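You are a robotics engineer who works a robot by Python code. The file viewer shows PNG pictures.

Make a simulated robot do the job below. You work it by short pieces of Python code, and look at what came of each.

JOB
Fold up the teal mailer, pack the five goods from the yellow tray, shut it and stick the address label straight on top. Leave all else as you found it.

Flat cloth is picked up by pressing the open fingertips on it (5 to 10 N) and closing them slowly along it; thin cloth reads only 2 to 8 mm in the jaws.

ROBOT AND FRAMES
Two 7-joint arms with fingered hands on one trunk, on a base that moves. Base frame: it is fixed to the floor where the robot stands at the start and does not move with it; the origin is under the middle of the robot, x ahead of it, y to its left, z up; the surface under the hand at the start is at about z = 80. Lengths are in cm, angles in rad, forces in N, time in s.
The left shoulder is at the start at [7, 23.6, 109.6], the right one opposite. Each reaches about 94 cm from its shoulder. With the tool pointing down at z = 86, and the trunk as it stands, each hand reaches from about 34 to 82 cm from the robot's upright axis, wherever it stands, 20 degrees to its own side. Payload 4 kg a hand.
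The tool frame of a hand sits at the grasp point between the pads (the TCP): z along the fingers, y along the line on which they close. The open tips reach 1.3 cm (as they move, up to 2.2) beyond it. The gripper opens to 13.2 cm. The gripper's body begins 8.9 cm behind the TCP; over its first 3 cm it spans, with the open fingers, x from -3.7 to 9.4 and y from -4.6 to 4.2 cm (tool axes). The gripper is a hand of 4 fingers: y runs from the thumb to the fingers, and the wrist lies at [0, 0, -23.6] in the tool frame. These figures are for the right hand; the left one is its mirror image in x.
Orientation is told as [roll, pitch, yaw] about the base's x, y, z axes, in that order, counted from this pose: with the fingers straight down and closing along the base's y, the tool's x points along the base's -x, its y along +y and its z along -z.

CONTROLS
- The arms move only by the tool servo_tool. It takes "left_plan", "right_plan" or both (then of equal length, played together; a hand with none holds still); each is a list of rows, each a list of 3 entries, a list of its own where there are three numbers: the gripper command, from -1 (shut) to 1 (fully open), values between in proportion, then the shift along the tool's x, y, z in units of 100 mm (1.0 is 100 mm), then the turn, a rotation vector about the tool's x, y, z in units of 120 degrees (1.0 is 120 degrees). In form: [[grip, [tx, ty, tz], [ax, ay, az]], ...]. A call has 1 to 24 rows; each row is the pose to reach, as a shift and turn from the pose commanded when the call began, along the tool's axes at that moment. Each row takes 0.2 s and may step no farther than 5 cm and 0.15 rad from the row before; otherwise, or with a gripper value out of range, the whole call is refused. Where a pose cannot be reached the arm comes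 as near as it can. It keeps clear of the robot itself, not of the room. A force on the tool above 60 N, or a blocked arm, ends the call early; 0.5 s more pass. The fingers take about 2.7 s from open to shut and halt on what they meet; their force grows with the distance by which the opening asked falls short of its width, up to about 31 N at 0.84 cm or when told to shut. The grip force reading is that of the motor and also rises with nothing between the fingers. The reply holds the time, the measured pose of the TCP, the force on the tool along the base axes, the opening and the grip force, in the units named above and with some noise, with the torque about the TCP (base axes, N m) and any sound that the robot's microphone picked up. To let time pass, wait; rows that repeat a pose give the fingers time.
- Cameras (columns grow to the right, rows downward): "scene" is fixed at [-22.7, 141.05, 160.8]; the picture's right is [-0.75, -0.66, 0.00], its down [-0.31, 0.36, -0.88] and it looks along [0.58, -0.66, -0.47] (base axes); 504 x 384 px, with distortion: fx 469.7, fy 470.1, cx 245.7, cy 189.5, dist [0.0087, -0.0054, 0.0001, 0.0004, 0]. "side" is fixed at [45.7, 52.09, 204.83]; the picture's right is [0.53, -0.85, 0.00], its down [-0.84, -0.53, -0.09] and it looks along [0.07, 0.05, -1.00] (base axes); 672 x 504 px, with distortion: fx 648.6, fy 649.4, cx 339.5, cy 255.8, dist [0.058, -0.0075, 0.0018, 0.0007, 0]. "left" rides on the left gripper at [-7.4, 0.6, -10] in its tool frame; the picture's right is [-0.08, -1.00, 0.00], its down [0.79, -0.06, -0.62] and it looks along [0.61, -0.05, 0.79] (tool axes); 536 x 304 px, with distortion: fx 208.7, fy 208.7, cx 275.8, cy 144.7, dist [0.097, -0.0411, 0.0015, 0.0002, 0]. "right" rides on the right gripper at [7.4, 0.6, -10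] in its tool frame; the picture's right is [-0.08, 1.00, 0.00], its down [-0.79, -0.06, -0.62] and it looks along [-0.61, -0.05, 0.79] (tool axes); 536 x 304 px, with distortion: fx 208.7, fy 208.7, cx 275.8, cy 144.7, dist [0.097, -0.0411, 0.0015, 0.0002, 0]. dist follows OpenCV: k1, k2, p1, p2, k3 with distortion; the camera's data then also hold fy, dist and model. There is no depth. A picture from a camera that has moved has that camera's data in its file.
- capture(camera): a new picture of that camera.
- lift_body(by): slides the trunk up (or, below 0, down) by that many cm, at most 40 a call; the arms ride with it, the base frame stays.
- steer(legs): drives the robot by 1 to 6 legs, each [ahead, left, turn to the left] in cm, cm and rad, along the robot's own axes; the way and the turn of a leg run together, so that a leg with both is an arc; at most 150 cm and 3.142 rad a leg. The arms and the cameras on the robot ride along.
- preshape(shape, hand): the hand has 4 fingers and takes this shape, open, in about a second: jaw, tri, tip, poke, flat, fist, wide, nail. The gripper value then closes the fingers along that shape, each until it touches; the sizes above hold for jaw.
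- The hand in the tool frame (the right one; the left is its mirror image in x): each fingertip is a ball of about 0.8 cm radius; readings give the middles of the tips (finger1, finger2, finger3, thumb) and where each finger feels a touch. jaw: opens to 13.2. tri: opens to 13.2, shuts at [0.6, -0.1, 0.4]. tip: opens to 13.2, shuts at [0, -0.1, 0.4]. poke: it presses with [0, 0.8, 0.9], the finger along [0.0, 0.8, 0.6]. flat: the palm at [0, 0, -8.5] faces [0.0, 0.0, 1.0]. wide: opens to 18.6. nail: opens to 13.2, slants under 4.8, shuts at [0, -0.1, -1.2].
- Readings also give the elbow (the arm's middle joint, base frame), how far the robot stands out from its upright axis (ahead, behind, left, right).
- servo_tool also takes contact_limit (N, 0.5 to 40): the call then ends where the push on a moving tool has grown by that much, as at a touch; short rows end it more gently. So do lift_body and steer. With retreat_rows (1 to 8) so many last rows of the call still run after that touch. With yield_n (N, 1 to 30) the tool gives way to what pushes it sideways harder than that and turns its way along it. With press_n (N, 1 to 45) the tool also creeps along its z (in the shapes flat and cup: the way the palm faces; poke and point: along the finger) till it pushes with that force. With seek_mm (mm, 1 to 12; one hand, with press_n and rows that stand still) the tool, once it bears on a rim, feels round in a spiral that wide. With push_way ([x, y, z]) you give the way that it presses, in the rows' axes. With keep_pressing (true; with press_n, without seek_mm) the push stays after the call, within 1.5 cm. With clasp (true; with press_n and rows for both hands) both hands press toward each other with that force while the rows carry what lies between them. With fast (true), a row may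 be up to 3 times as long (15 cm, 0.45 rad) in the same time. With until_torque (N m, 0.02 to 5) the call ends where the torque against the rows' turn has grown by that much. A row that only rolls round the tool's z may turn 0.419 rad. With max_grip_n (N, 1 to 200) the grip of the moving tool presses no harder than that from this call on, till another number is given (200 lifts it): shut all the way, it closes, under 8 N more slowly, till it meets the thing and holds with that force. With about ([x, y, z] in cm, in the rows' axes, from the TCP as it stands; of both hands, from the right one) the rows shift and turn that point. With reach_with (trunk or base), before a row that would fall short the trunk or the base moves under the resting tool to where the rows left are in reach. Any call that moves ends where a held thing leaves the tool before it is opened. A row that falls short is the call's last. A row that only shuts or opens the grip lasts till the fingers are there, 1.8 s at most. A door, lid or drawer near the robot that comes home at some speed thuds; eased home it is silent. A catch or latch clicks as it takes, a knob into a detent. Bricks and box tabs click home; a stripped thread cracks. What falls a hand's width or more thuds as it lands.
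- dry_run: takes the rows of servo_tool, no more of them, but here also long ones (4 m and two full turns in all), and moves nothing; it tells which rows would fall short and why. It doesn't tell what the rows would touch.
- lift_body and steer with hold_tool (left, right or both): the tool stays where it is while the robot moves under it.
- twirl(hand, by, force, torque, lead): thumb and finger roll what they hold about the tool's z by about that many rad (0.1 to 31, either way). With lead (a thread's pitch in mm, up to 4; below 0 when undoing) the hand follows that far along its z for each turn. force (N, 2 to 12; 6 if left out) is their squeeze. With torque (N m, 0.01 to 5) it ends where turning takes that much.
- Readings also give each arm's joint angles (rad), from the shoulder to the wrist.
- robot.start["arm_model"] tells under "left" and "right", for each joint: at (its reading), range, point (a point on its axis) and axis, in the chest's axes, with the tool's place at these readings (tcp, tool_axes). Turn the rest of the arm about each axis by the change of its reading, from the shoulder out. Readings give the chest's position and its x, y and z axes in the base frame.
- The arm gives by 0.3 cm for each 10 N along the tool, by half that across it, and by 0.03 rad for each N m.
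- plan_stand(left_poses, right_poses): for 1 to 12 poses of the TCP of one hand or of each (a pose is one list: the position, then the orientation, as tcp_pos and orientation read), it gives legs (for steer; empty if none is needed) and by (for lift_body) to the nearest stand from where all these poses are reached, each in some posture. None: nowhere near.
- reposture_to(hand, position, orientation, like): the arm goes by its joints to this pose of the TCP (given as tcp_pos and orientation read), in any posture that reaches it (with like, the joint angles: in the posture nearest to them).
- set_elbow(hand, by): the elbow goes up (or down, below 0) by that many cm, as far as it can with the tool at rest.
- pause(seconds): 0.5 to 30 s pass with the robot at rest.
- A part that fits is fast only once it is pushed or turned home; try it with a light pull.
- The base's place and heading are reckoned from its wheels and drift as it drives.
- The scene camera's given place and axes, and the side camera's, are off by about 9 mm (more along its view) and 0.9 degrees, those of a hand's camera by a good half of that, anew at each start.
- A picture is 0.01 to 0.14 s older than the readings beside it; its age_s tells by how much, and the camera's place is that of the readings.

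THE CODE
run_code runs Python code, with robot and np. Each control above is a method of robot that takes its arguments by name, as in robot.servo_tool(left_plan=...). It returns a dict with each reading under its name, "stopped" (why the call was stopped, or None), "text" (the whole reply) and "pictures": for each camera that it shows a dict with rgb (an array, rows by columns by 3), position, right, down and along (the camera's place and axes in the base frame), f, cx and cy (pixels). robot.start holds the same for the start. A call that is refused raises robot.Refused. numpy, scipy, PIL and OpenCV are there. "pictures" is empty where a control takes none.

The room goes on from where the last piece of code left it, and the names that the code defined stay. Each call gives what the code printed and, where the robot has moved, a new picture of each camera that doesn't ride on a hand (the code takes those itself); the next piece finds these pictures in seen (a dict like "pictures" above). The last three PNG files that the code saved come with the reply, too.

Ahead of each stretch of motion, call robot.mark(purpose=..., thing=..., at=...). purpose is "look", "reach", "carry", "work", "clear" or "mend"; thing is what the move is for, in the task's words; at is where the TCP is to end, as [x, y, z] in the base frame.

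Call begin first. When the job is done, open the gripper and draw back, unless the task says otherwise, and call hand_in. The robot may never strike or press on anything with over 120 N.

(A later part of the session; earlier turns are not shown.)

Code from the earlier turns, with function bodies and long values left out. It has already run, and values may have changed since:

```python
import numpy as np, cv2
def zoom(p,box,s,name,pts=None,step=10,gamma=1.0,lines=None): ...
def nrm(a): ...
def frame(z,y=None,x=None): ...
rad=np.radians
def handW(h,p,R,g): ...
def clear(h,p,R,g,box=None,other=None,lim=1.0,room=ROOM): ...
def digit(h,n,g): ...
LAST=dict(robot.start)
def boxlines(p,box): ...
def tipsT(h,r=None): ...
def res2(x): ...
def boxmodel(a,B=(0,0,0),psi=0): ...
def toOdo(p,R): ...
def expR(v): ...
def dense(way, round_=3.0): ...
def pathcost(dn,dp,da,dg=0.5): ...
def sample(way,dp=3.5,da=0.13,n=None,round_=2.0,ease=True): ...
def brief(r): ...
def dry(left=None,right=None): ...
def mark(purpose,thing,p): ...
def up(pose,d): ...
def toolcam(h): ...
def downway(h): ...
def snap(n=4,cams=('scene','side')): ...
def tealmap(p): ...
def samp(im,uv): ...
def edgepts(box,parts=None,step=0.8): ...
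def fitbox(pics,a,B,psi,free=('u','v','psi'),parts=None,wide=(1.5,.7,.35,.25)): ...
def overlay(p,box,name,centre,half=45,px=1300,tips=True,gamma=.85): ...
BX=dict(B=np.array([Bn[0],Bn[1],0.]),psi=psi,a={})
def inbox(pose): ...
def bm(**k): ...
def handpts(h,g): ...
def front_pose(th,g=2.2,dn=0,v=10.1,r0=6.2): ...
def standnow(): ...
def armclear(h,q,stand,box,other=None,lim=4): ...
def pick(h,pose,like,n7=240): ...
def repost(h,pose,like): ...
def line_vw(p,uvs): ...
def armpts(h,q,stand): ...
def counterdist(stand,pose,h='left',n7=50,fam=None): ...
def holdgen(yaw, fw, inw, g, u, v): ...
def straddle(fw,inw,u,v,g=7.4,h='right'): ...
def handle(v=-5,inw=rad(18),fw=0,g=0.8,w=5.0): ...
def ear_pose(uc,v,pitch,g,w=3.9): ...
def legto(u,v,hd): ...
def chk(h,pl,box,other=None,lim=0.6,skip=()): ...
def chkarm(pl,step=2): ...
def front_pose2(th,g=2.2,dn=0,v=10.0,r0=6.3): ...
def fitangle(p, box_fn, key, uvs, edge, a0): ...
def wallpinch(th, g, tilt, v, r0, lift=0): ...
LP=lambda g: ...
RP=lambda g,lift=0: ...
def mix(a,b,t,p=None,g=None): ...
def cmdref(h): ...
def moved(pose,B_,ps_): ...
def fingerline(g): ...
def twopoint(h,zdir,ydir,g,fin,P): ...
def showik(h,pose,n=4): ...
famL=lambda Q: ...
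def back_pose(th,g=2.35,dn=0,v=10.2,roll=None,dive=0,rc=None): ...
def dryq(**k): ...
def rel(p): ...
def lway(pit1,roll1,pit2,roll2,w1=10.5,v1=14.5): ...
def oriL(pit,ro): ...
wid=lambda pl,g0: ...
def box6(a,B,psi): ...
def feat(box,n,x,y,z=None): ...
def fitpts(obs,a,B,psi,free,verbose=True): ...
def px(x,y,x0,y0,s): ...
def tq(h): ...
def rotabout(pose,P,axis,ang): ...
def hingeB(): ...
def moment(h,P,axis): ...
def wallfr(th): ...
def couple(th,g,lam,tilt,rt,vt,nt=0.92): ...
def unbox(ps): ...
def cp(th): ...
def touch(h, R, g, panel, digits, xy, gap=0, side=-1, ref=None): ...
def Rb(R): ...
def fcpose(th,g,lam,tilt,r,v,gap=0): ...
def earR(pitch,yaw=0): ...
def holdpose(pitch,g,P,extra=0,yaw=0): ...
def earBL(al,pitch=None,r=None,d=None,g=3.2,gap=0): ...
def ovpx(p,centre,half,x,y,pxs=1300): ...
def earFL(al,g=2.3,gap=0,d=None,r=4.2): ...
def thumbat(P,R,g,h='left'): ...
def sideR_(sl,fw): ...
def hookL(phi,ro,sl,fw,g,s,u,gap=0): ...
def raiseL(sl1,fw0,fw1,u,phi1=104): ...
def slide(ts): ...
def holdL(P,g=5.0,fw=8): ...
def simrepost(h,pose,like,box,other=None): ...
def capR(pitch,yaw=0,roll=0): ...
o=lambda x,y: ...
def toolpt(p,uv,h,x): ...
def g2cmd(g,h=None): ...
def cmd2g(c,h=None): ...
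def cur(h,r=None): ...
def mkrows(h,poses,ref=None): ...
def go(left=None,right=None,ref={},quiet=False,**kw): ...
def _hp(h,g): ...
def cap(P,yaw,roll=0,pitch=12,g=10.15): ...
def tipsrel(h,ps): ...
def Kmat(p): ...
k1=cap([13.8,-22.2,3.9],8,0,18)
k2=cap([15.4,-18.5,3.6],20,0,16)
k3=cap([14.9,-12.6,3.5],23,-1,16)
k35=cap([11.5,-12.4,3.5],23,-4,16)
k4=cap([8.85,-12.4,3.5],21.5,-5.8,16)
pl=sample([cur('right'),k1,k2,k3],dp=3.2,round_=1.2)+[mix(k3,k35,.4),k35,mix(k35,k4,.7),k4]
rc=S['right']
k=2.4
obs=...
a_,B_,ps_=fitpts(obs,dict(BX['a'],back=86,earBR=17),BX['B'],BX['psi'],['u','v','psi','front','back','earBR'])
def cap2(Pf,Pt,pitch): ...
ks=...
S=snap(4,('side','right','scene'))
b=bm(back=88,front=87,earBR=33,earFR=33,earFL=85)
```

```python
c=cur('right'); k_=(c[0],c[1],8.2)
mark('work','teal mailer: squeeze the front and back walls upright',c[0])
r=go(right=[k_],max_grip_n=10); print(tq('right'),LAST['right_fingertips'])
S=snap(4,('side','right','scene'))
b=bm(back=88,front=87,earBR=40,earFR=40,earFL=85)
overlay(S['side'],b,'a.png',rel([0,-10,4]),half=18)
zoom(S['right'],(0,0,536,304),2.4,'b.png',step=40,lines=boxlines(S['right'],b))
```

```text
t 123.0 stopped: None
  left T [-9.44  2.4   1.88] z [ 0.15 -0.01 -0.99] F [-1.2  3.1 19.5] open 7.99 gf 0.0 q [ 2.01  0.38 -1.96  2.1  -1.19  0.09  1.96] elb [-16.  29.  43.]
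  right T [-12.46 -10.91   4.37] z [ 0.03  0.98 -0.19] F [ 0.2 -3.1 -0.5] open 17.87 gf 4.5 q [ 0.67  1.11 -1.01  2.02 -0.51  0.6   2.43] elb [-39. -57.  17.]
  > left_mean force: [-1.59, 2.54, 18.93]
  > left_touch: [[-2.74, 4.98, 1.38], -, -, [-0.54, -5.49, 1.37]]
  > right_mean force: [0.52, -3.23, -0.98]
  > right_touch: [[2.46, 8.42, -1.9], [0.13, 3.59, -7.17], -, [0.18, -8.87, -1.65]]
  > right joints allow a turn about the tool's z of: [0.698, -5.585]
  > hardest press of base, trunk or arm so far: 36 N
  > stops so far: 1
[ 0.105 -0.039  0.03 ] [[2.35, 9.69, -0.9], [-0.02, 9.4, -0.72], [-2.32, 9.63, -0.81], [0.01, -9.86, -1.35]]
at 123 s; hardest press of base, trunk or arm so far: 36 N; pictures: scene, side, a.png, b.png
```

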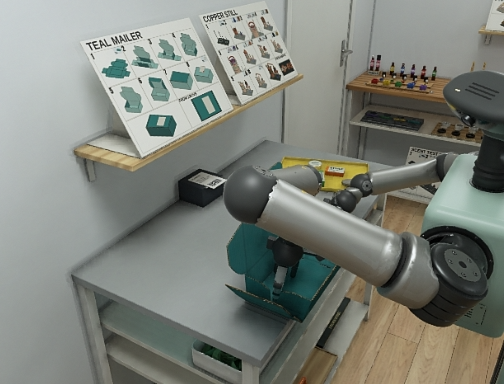

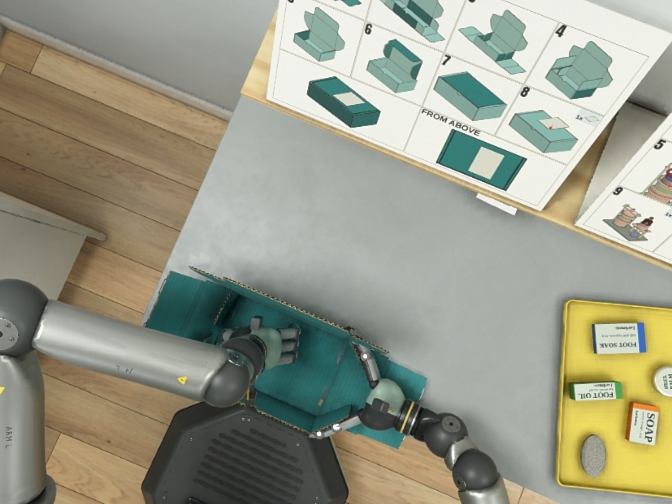

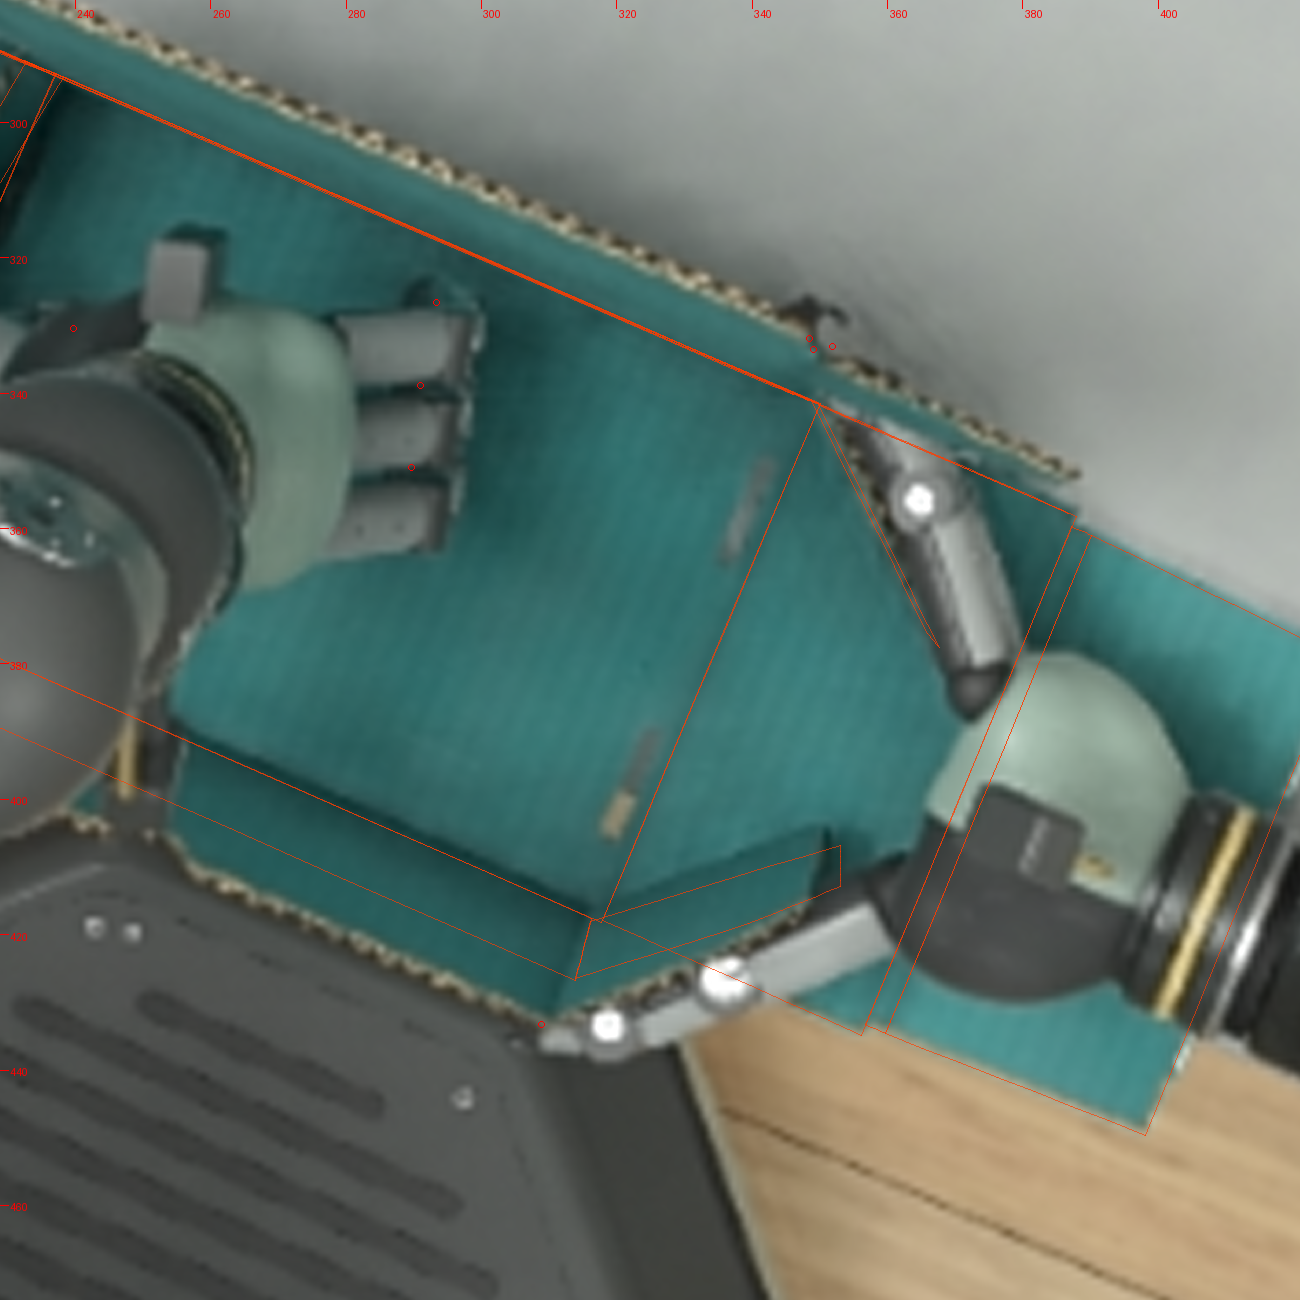

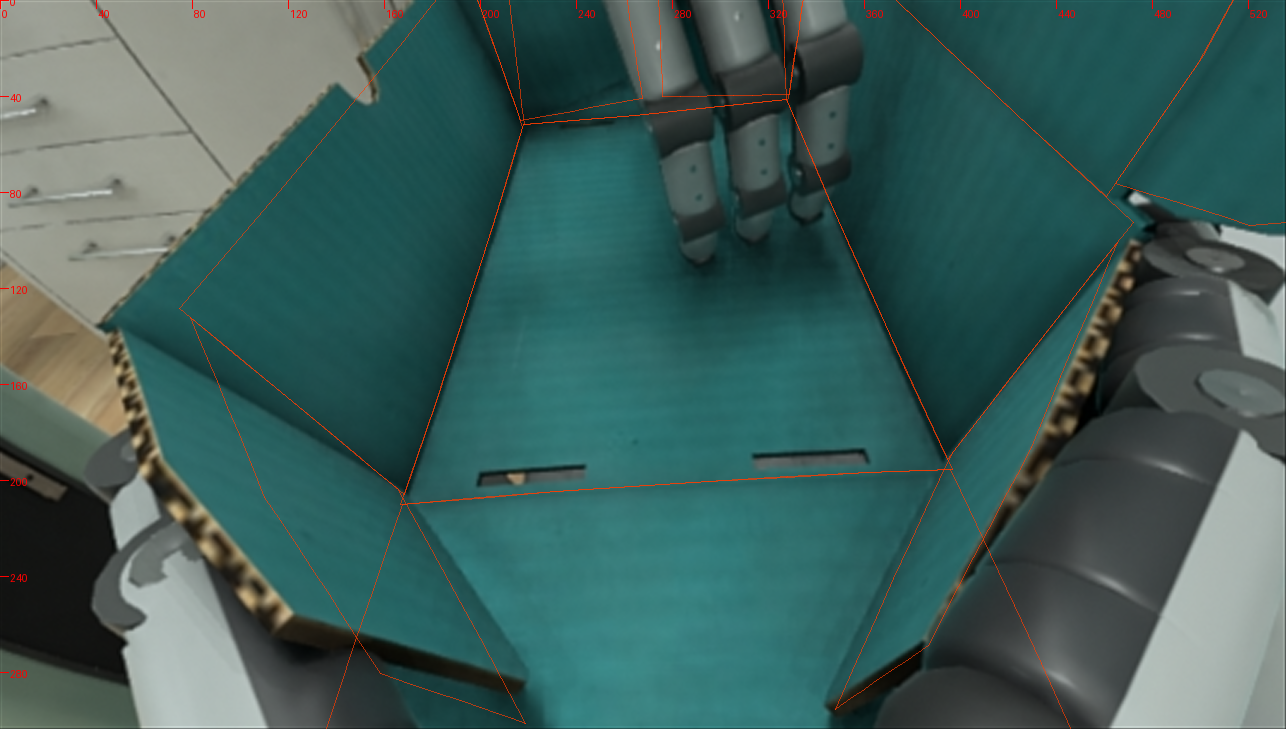

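```python
def capT(v,g,w=4.7,roll=-5,pitch=12,u=0,yaw=0):
    R=capR(pitch,yaw,roll); m=(digit('right','fm',g)+digit('right','th',g))/2
    return (rel([u,v,w])-R@m,R,g)
pl=[capT(-11.9,10.1,4.4,-1),capT(-13.6,9.6,4.5,-2),capT(-15.4,8.8,4.6,-3),capT(-16.8,8.0,4.7,-4),capT(-17.7,7.2,4.7),capT(-18.1,6.5,4.7),capT(-18.1,6.1,4.7)]
print(dryq(right=pl),tipsrel('right',pl[-1]))
mark('work','teal mailer: fold both right ears in',capT(-7,6.1)[0])
r=go(right=pl,max_grip_n=200); print(tq('right'),LAST['right_fingertips'])
S=snap(4,('side','right'))
b=bm(back=62,front=69,earBR=35,earFR=35,earFL=80,earBL=78)
overlay(S['side'],b,'a.png',rel([0,-10,4]),half=18)
zoom(S['right'],(0,0,536,304),2.4,'b.png',step=40,lines=boxlines(S['right'],b))
```

```text
every row is in reach {'fc': [6.0, -17.5, 7.5], 'fm': [6.2, -17.9, 5.2], 'fo': [6.4, -18.4, 3.0], 'th': [-6.2, -18.3, 4.2]}
t 125.6 stopped: None
  left T [-9.45  2.39  1.89] z [ 0.15 -0.01 -0.99] F [-0.1  3.3 17.7] open 7.99 gf 0.1 q [ 2.01  0.38 -1.96  2.1  -1.19  0.09  1.96] elb [-16.  29.  43.]
  right T [-12.12 -19.36   4.93] z [ 0.02  0.98 -0.21] F [ 0.3 -3.9  4.5] open 12.33 gf 0.0 q [ 0.68  1.26 -0.98  1.94 -0.56  0.81  2.27] elb [-41. -59.  21.]
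  > left_touch: [[-2.78, 4.98, 1.37], -, -, [-0.56, -5.59, 1.36]]
  > right_touch: [[1.84, 7.34, 0.99], -, -, [0.35, -6.06, 0.68]]
  > right joints allow a turn about the tool's z of: [0.698, -5.411]
  > hardest press of base, trunk or arm so far: 36 N
  > stops so far: 1
[ 0.103 -0.333 -0.24 ] [[2.34, 6.93, 0.38], [-0.03, 8.02, 0.12], [-2.29, 6.07, 0.48], [-0.05, -6.93, 0.45]]
at 126 s; hardest press of base, trunk or arm so far: 36 N; pictures: scene, side, a.png, b.png
```

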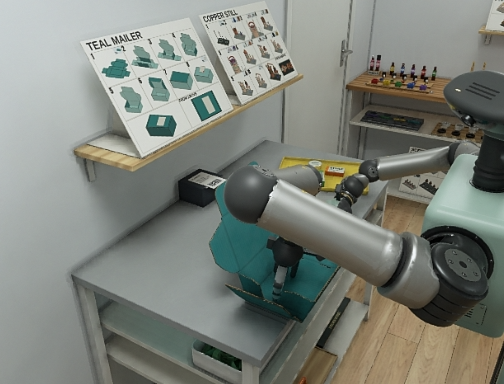

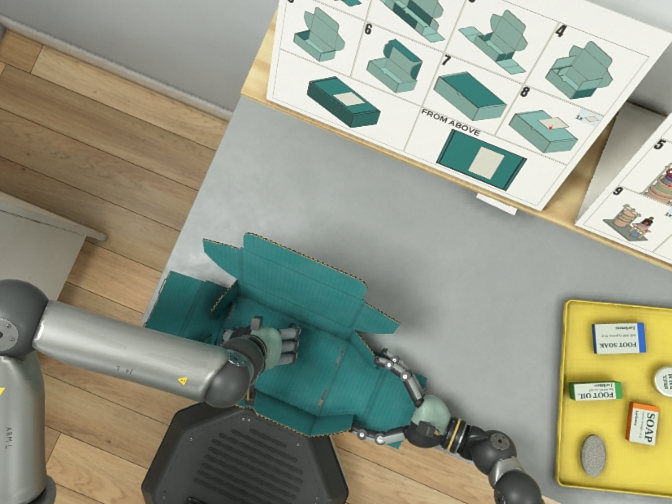

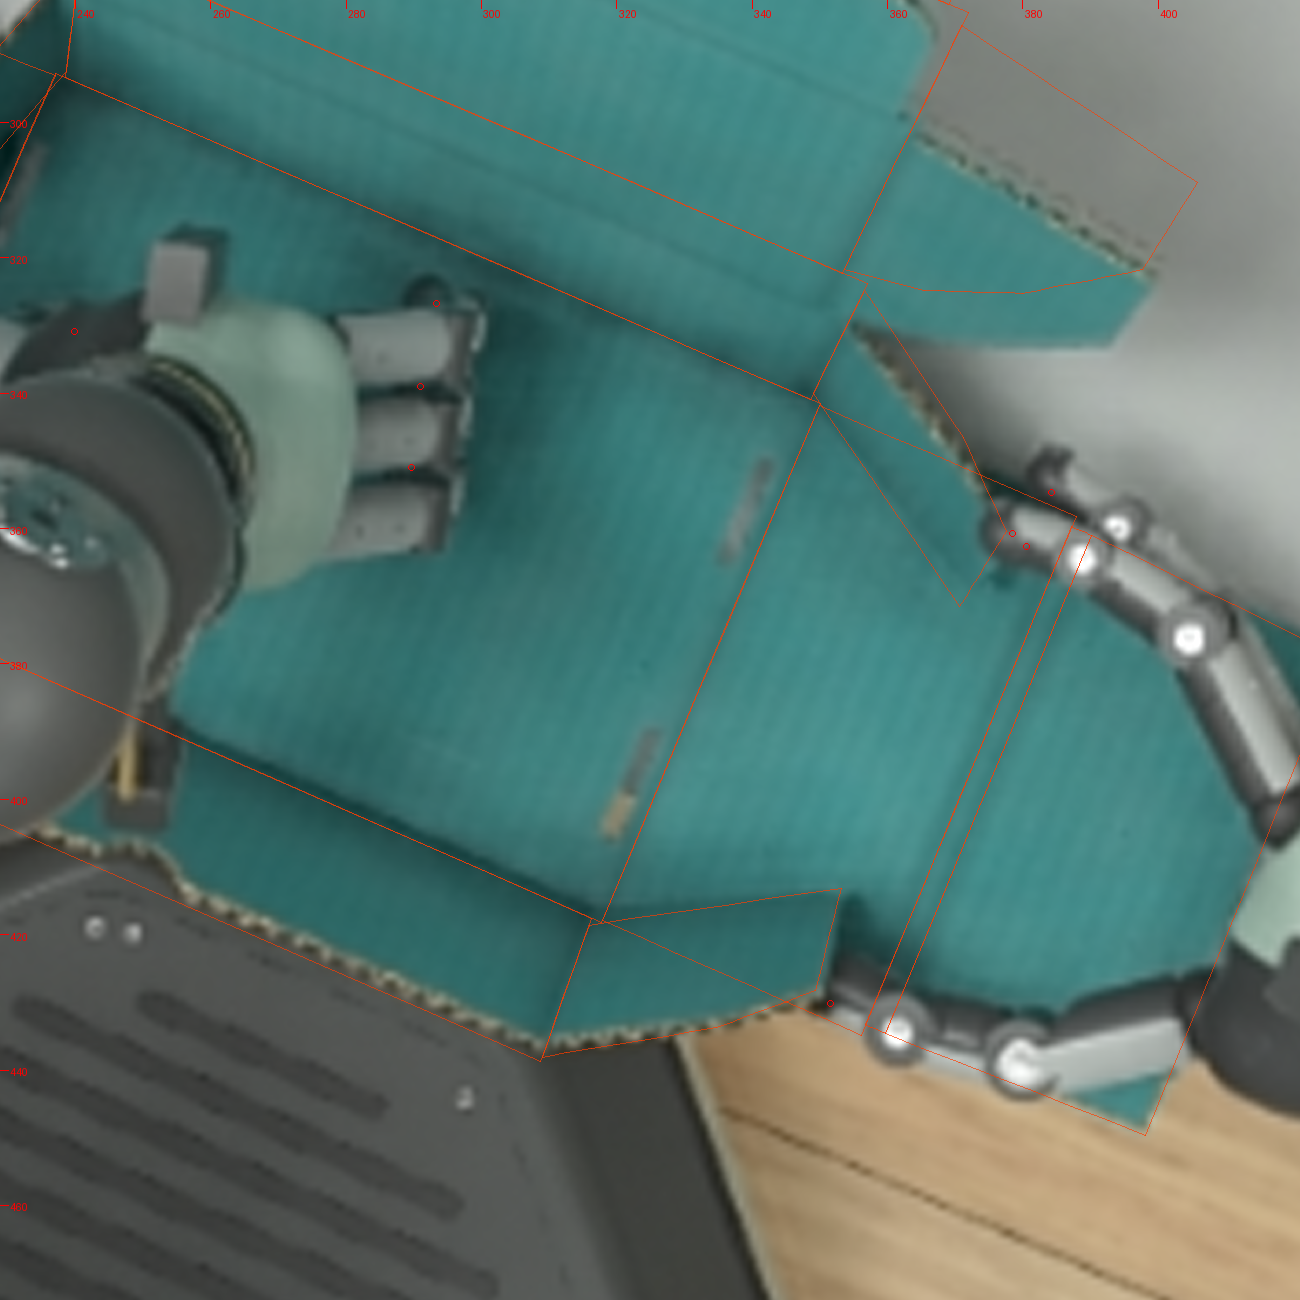

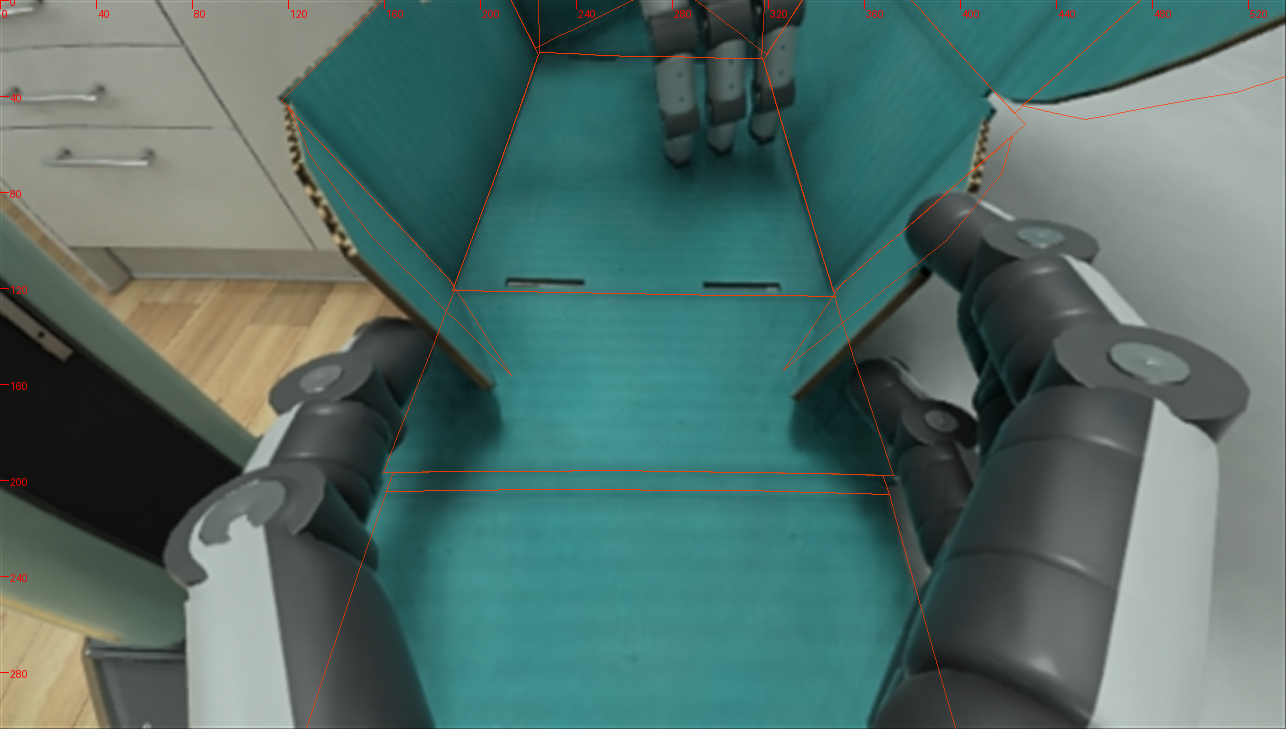

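```python
c=cur('right'); print(tipsrel('right',(c[0],c[1],7.0)))
pl=[(c[0]+[0.1,-1.4,0],c[1],8.3),capT(-20.2,7.6,3.9,-3,u=.4),capT(-20.2,7.1,3.5,-2,u=.5),capT(-19.4,7.1,3.5,-2,u=.5),capT(-17.0,7.1,3.5,-2,u=.4),capT(-14.6,7.1,3.7,-2,u=0),capT(-12.8,7.1,3.9,-2,u=0),capT(-11.7,7.1,4.0,-2,u=0),capT(-11.3,7.1,4.0,-2,u=0)]
print(dryq(right=pl),tipsrel('right',pl[3]),tipsrel('right',pl[-1]))
mark('work','teal mailer: fold both right ears in',pl[-1][0])
r=go(right=pl,ref={'right':cmdref('right')}); print(tq('right'),LAST['right_fingertips'])
S=snap(4,('side','right'))
b=bm(back=66,front=69,earBR=120,earFR=120,earFL=80,earBL=78)
overlay(S['side'],b,'a.png',rel([0,-10,4]),half=18)
zoom(S['right'],(0,0,536,304),2.4,'b.png',step=40,lines=boxlines(S['right'],b))
```

```text
{'fc': [7.0, -17.4, 7.8], 'fm': [7.2, -17.9, 5.5], 'fo': [7.5, -18.4, 3.3], 'th': [-6.9, -18.2, 4.1]}
every row is in reach {'fc': [7.6, -18.8, 6.0], 'fm': [7.7, -19.3, 3.7], 'fo': [7.8, -19.8, 1.5], 'th': [-6.7, -19.5, 3.3]} {'fc': [7.1, -10.7, 6.5], 'fm': [7.2, -11.2, 4.2], 'fo': [7.3, -11.7, 2.0], 'th': [-7.2, -11.4, 3.8]}
t 128.3 stopped: None
  left T [-9.39  2.56  1.86] z [ 0.15 -0.   -0.99] F [-0.7  5.3 15.9] open 7.83 gf 0.1 q [ 2.01  0.38 -1.96  2.1  -1.2   0.09  1.96] elb [-17.  29.  43.]
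  right T [-12.05 -13.15   4.43] z [ 0.02  0.98 -0.22] F [  0.  -10.3   6.3] open 12.84 gf 8.9 q [ 0.66  1.14 -0.96  2.   -0.57  0.64  2.36] elb [-39. -57.  18.]
  > left_touch: [[-2.8, 5.01, 1.29], -, -, [-0.56, -5.62, 1.29]]
  > right_touch: [[1.75, 7.55, -0.4], [0.27, 7.67, 0.5], -, [0.25, -6.16, 1.32]]
  > right joints allow a turn about the tool's z of: [0.698, -5.411]
  > hardest press of base, trunk or arm so far: 36 N
  > stops so far: 1
[-0.018 -0.505 -0.43 ] [[2.28, 7.19, 0.43], [0.01, 7.87, 0.1], [-2.29, 6.73, 0.63], [-0.04, -6.53, 0.56]]
at 130 s; hardest press of base, trunk or arm so far: 36 N; pictures: scene, side, a.png, b.png
```

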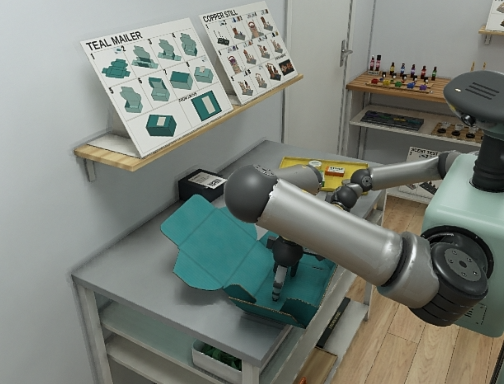

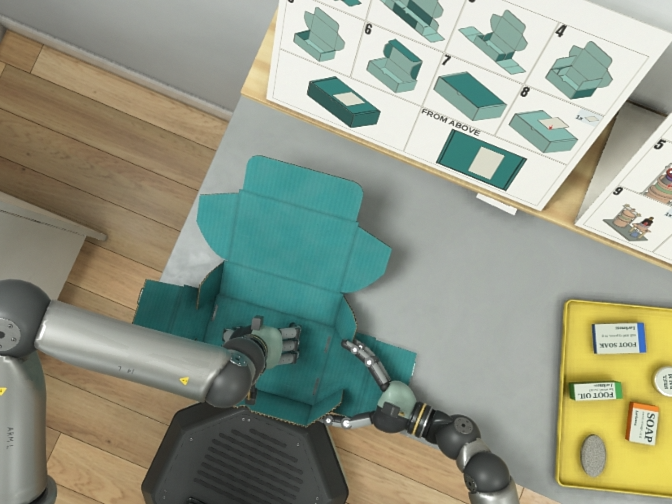

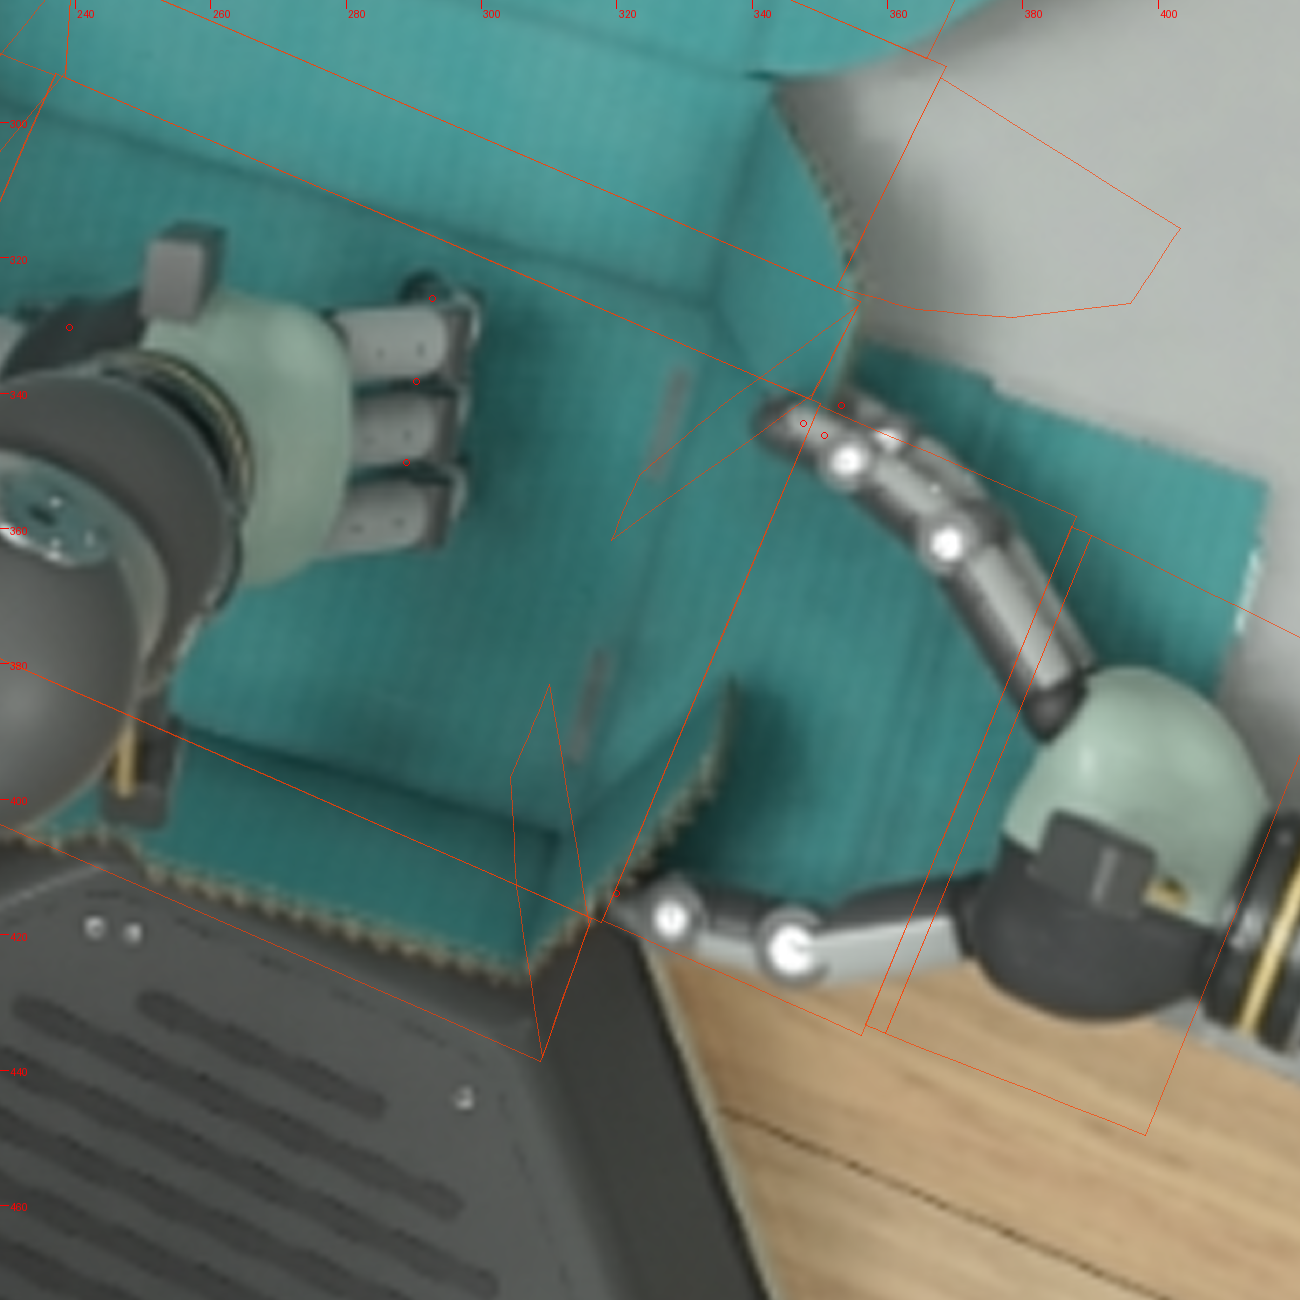

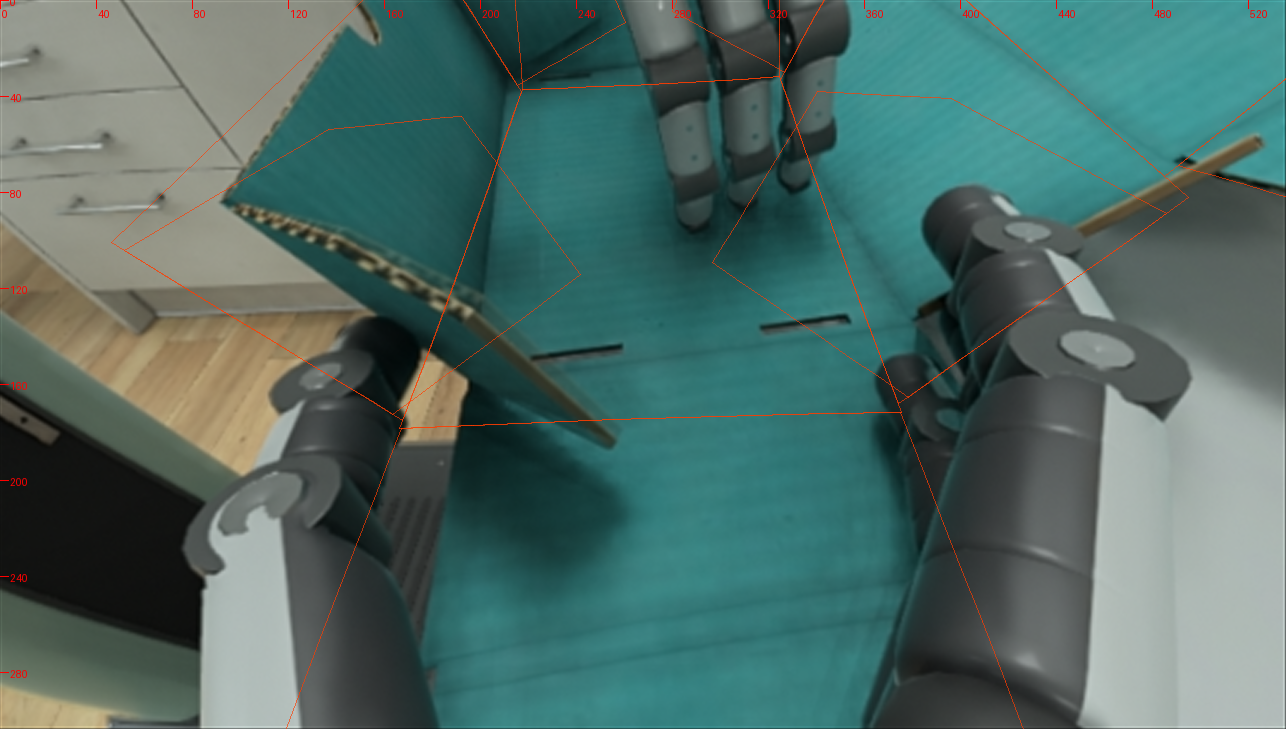

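```python
S=snap(6,('side','right','scene','left'))
sd=S['side']; rc=S['right']; k=2.4; o=lambda x,y:ovpx(sd,rel([0,-10,4]),18,x,y)
obs=[(rc,('floor',4.06,-11.2),(805/k,323/k)),(rc,('earFR',-13.68,-18.7,.1),(468/k,313/k)),(rc,('earFR',-8.15,-18.7,.1),(612/k,442/k)),(rc,('front',-15.38,-11.48,.1),(222/k,203/k)),(rc,('earBR',13.68,-18.7,.1),(1261/k,141/k)),(rc,('earBR',8.15,-18.7,.1),(919/k,311/k)),(rc,('lid',15.55,-10.75),(1176/k,160/k)),
(sd,('floor',4.06,-11.2),o(668,424)),(sd,('floor',-4.06,-11.2),o(590,706)),(sd,('innerR',7.07,-27.88),o(1270,486)),(sd,('lid',15.55,-10.75),o(747,75)),(sd,('sideR',7.7,-19.62),o(995,381))]
a_,B_,ps_=fitpts(obs,dict(BX['a'],back=35,front=72,earFR=65,earBR=35),BX['B']+[1,2,0],rad(6),['u','v','psi','front','back','earBR','earFR'])
BX['B']=B_; BX['psi']=ps_; BX['a']=a_; BX['a'].update(earBL=76,earFL=80)
overlay(S['side'],bm(),'a.png',rel([5,0,4]),half=36); overlay(S['scene'],bm(),'b.png',rel([5,0,6]),half=30)
zoom(S['right'],(0,0,536,304),2.4,'c.png',step=40,lines=boxlines(S['right'],bm()))
print(tipsT('left').round(1),[unbox((p,np.eye(3),0))[0].round(1).tolist() for p in np.r_[tipsT('left'),tipsT('right')]])
```

```text
{'u': -11.92, 'v': 1.57, 'psi': 6.24, 'front': 68.81, 'back': 36.6, 'earBR': 57.16, 'earFR': 49.56}
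[[0.4, 0.8], [-0.7, -0.6], [2.6, 0.9], [1.1, 0.3], [-4.7, 1.0], [2.7, -0.6], [-1.2, 0.2], [0.5, 0.1], [0.1, 0.2], [0.3, 0.4], [1.1, 0.3], [-0.0, 0.4]]
[[-10.4  -2.7   1.2]
 [ -8.2  -2.1   1.4]
 [ -5.9  -1.6   1.8]
 [-10.5   7.4   1.3]] [[1.1, -4.4, 1.2], [3.3, -4.0, 1.4], [5.6, -3.8, 1.8], [2.0, 5.7, 1.3], [5.4, -14.6, 6.9], [6.1, -15.5, 4.7], [5.1, -15.3, 2.3], [-8.1, -13.3, 4.0]]
at 130 s; hardest press of base, trunk or arm so far: 36 N; pictures: a.png, b.png, c.png
```

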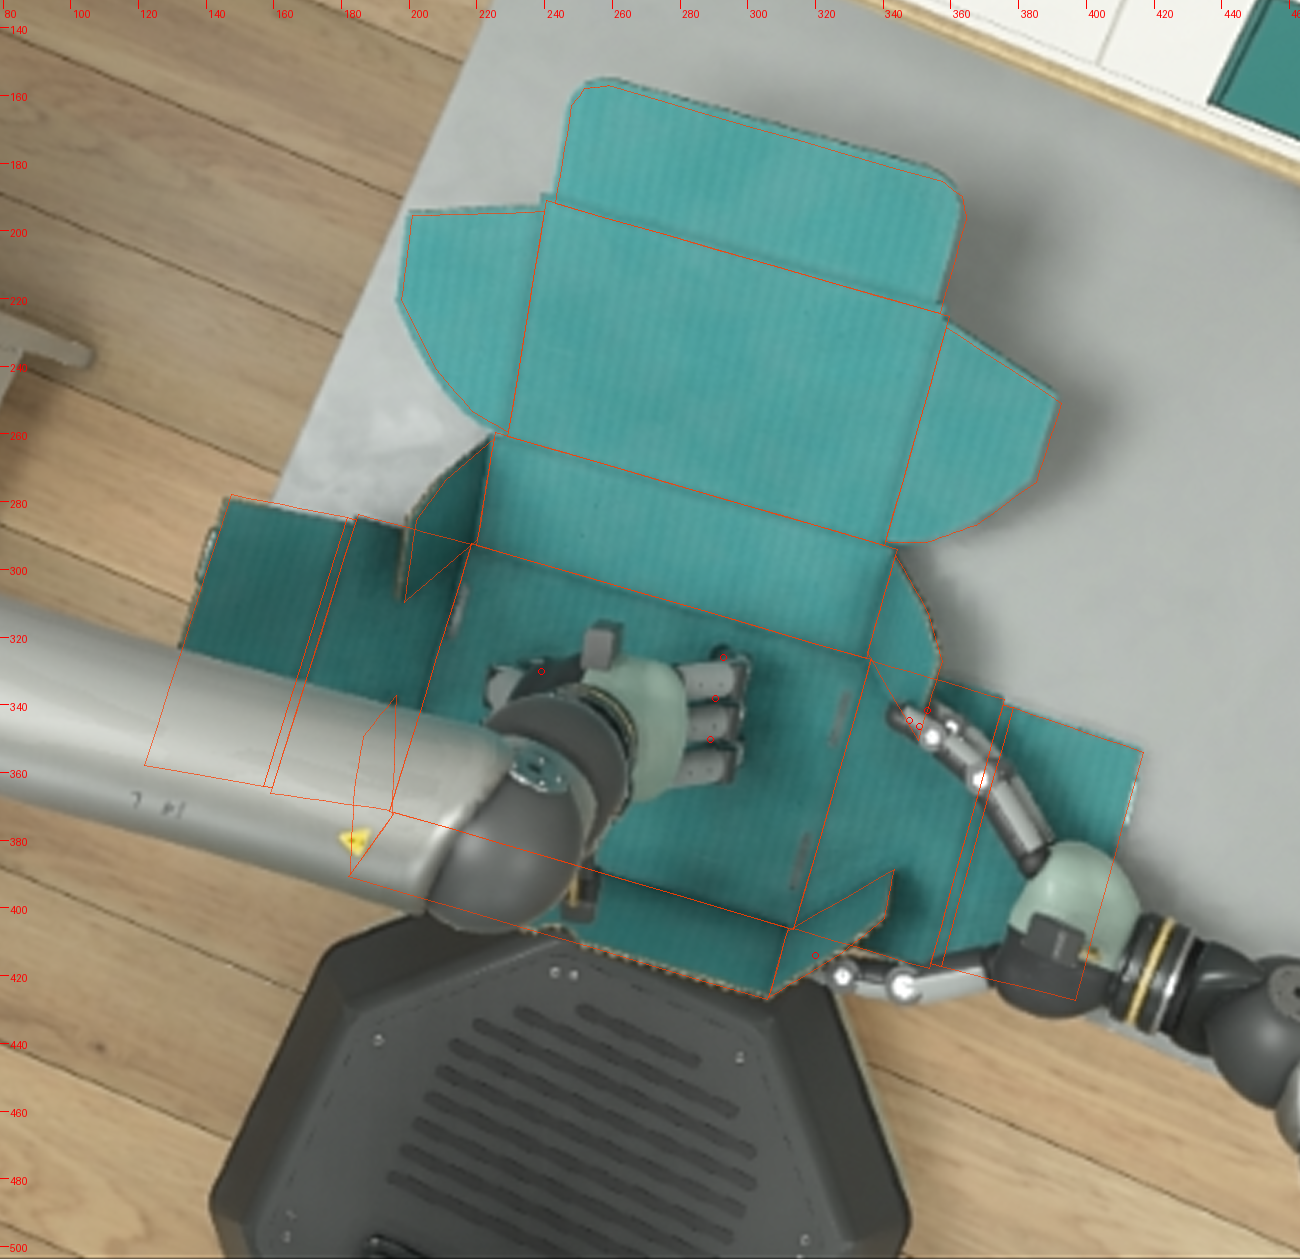

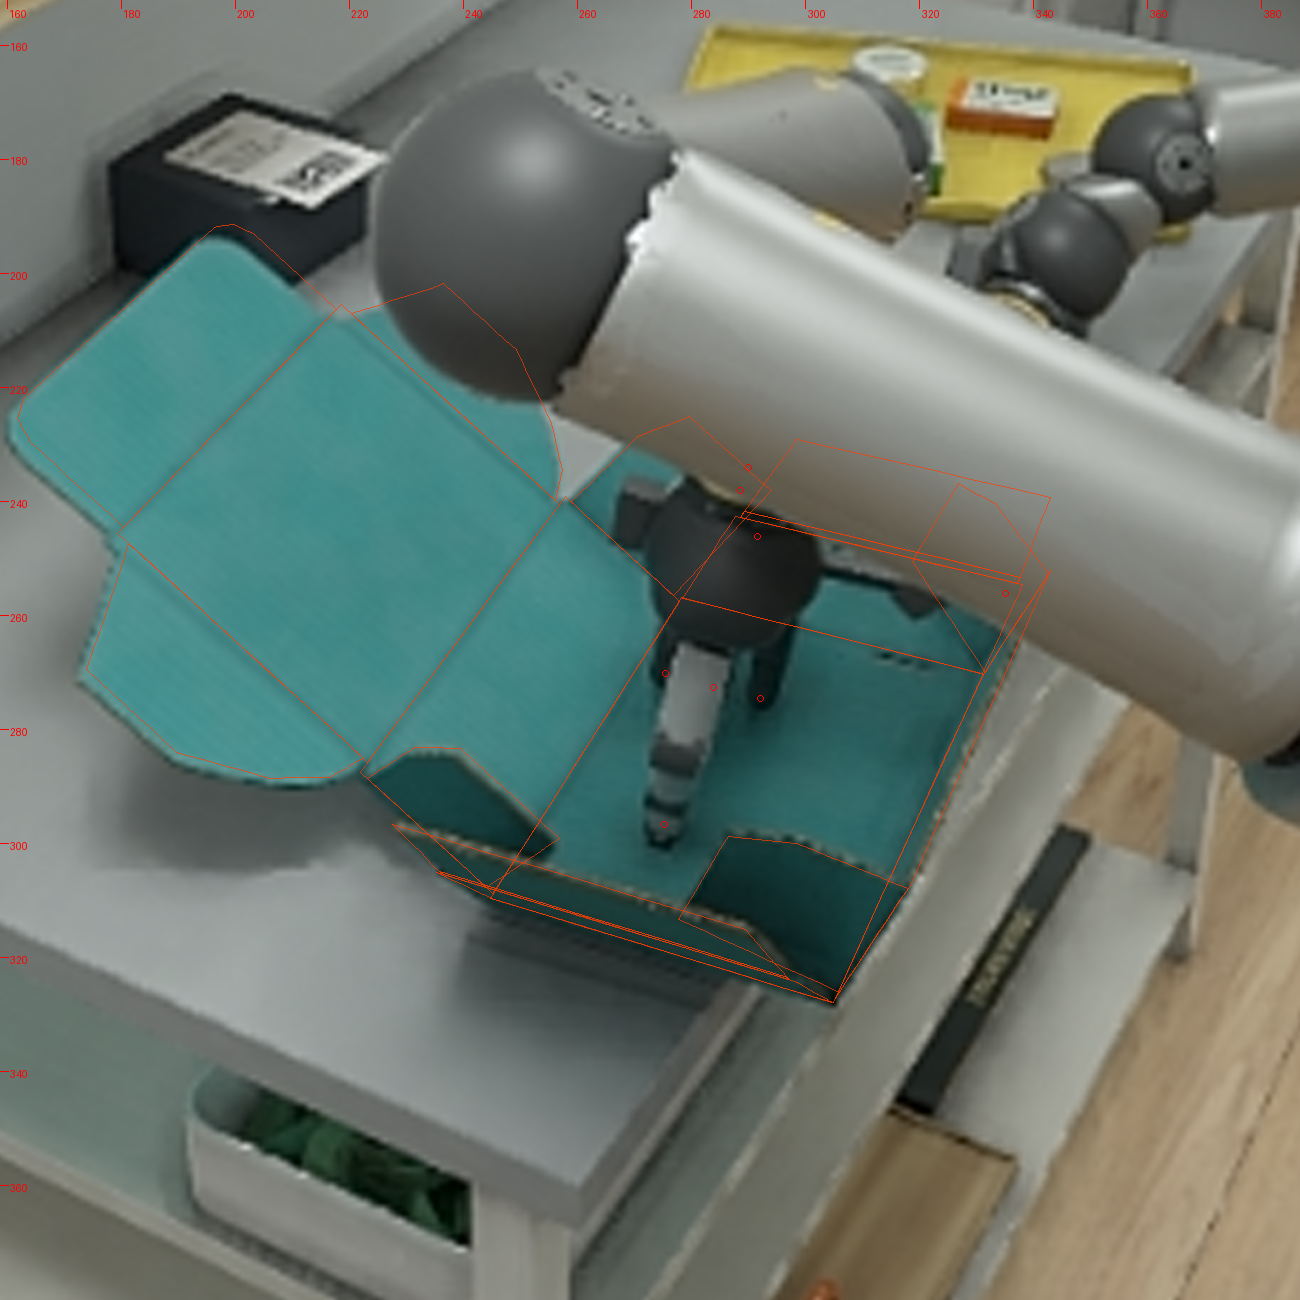

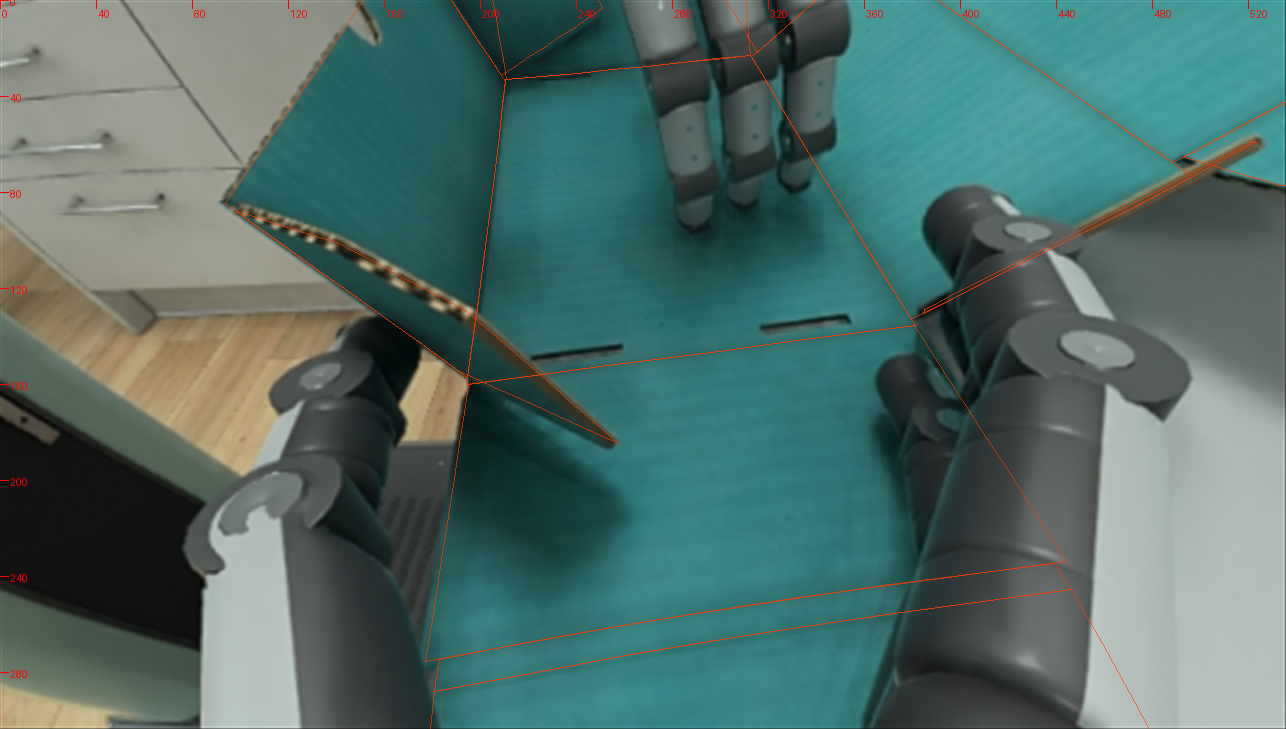

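```python
R0=cmdref('right'); c=cur('right')
M1=capT(-20.6,9.0,3.6,0,u=2.3,pitch=14)
pl=[(c[0]+[0,-1.2,.1],c[1],7.5),(c[0]+[-.2,-3.6,.2],c[1],7.9),mix(c,M1,.4,p=c[0]+[.6,-5.6,.1],g=8.6),mix(c,M1,.8,p=M1[0]+[-1.4,-.4,.3],g=9.0),M1]
print(dryq(right=pl),tipsrel('right',pl[2]),tipsrel('right',M1))
mark('mend','teal mailer: free the back right ear',M1[0])
r=go(right=pl,ref={'right':R0}); print(tq('right'),LAST['right_fingertips'])
S=snap(4,('side','right'))
b=bm(back=43,earBR=36,earFR=36)
overlay(S['side'],b,'a.png',rel([2,-12,4]),half=20)
zoom(S['right'],(0,0,536,304),2.4,'b.png',step=40,lines=boxlines(S['right'],b))
```

```text
every row is in reach {'fc': [6.8, -20.6, 7.0], 'fm': [6.8, -21.1, 4.8], 'fo': [6.8, -21.6, 2.6], 'th': [-10.4, -20.0, 4.4]} {'fc': [11.3, -19.9, 5.8], 'fm': [11.3, -20.5, 3.6], 'fo': [11.3, -21.1, 1.3], 'th': [-6.7, -20.7, 3.6]}
t 131.1 stopped: None
  left T [-9.41  2.2   1.8 ] z [ 0.15 -0.   -0.99] F [ 1.  -1.6 14.9] open 7.98 gf 0.0 q [ 2.01  0.37 -1.96  2.1  -1.2   0.09  1.97] elb [-16.  29.  43.]
  right T [ -7.46 -17.84   3.  ] z [-0.13  0.96 -0.24] F [-0.2  0.1 -0.7] open 16.33 gf 0.0 q [ 0.94  1.02 -1.13  1.63 -0.9   0.91  2.15] elb [-33. -55.  19.]
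  > left_touch: [[-2.76, 5.01, 1.41], -, -, [-0.56, -5.6, 1.35]]
  > right joints allow a turn about the tool's z of: [1.047, -5.76]
  > hardest press of base, trunk or arm so far: 36 N
  > stops so far: 1
[-0.037 -0.034 -0.03 ] [[2.35, 8.96, -0.44], [-0.03, 8.86, -0.44], [-2.31, 8.74, -0.39], [-0.02, -8.93, -0.51]]
at 131 s; hardest press of base, trunk or arm so far: 36 N; pictures: scene, side, a.png, b.png
```

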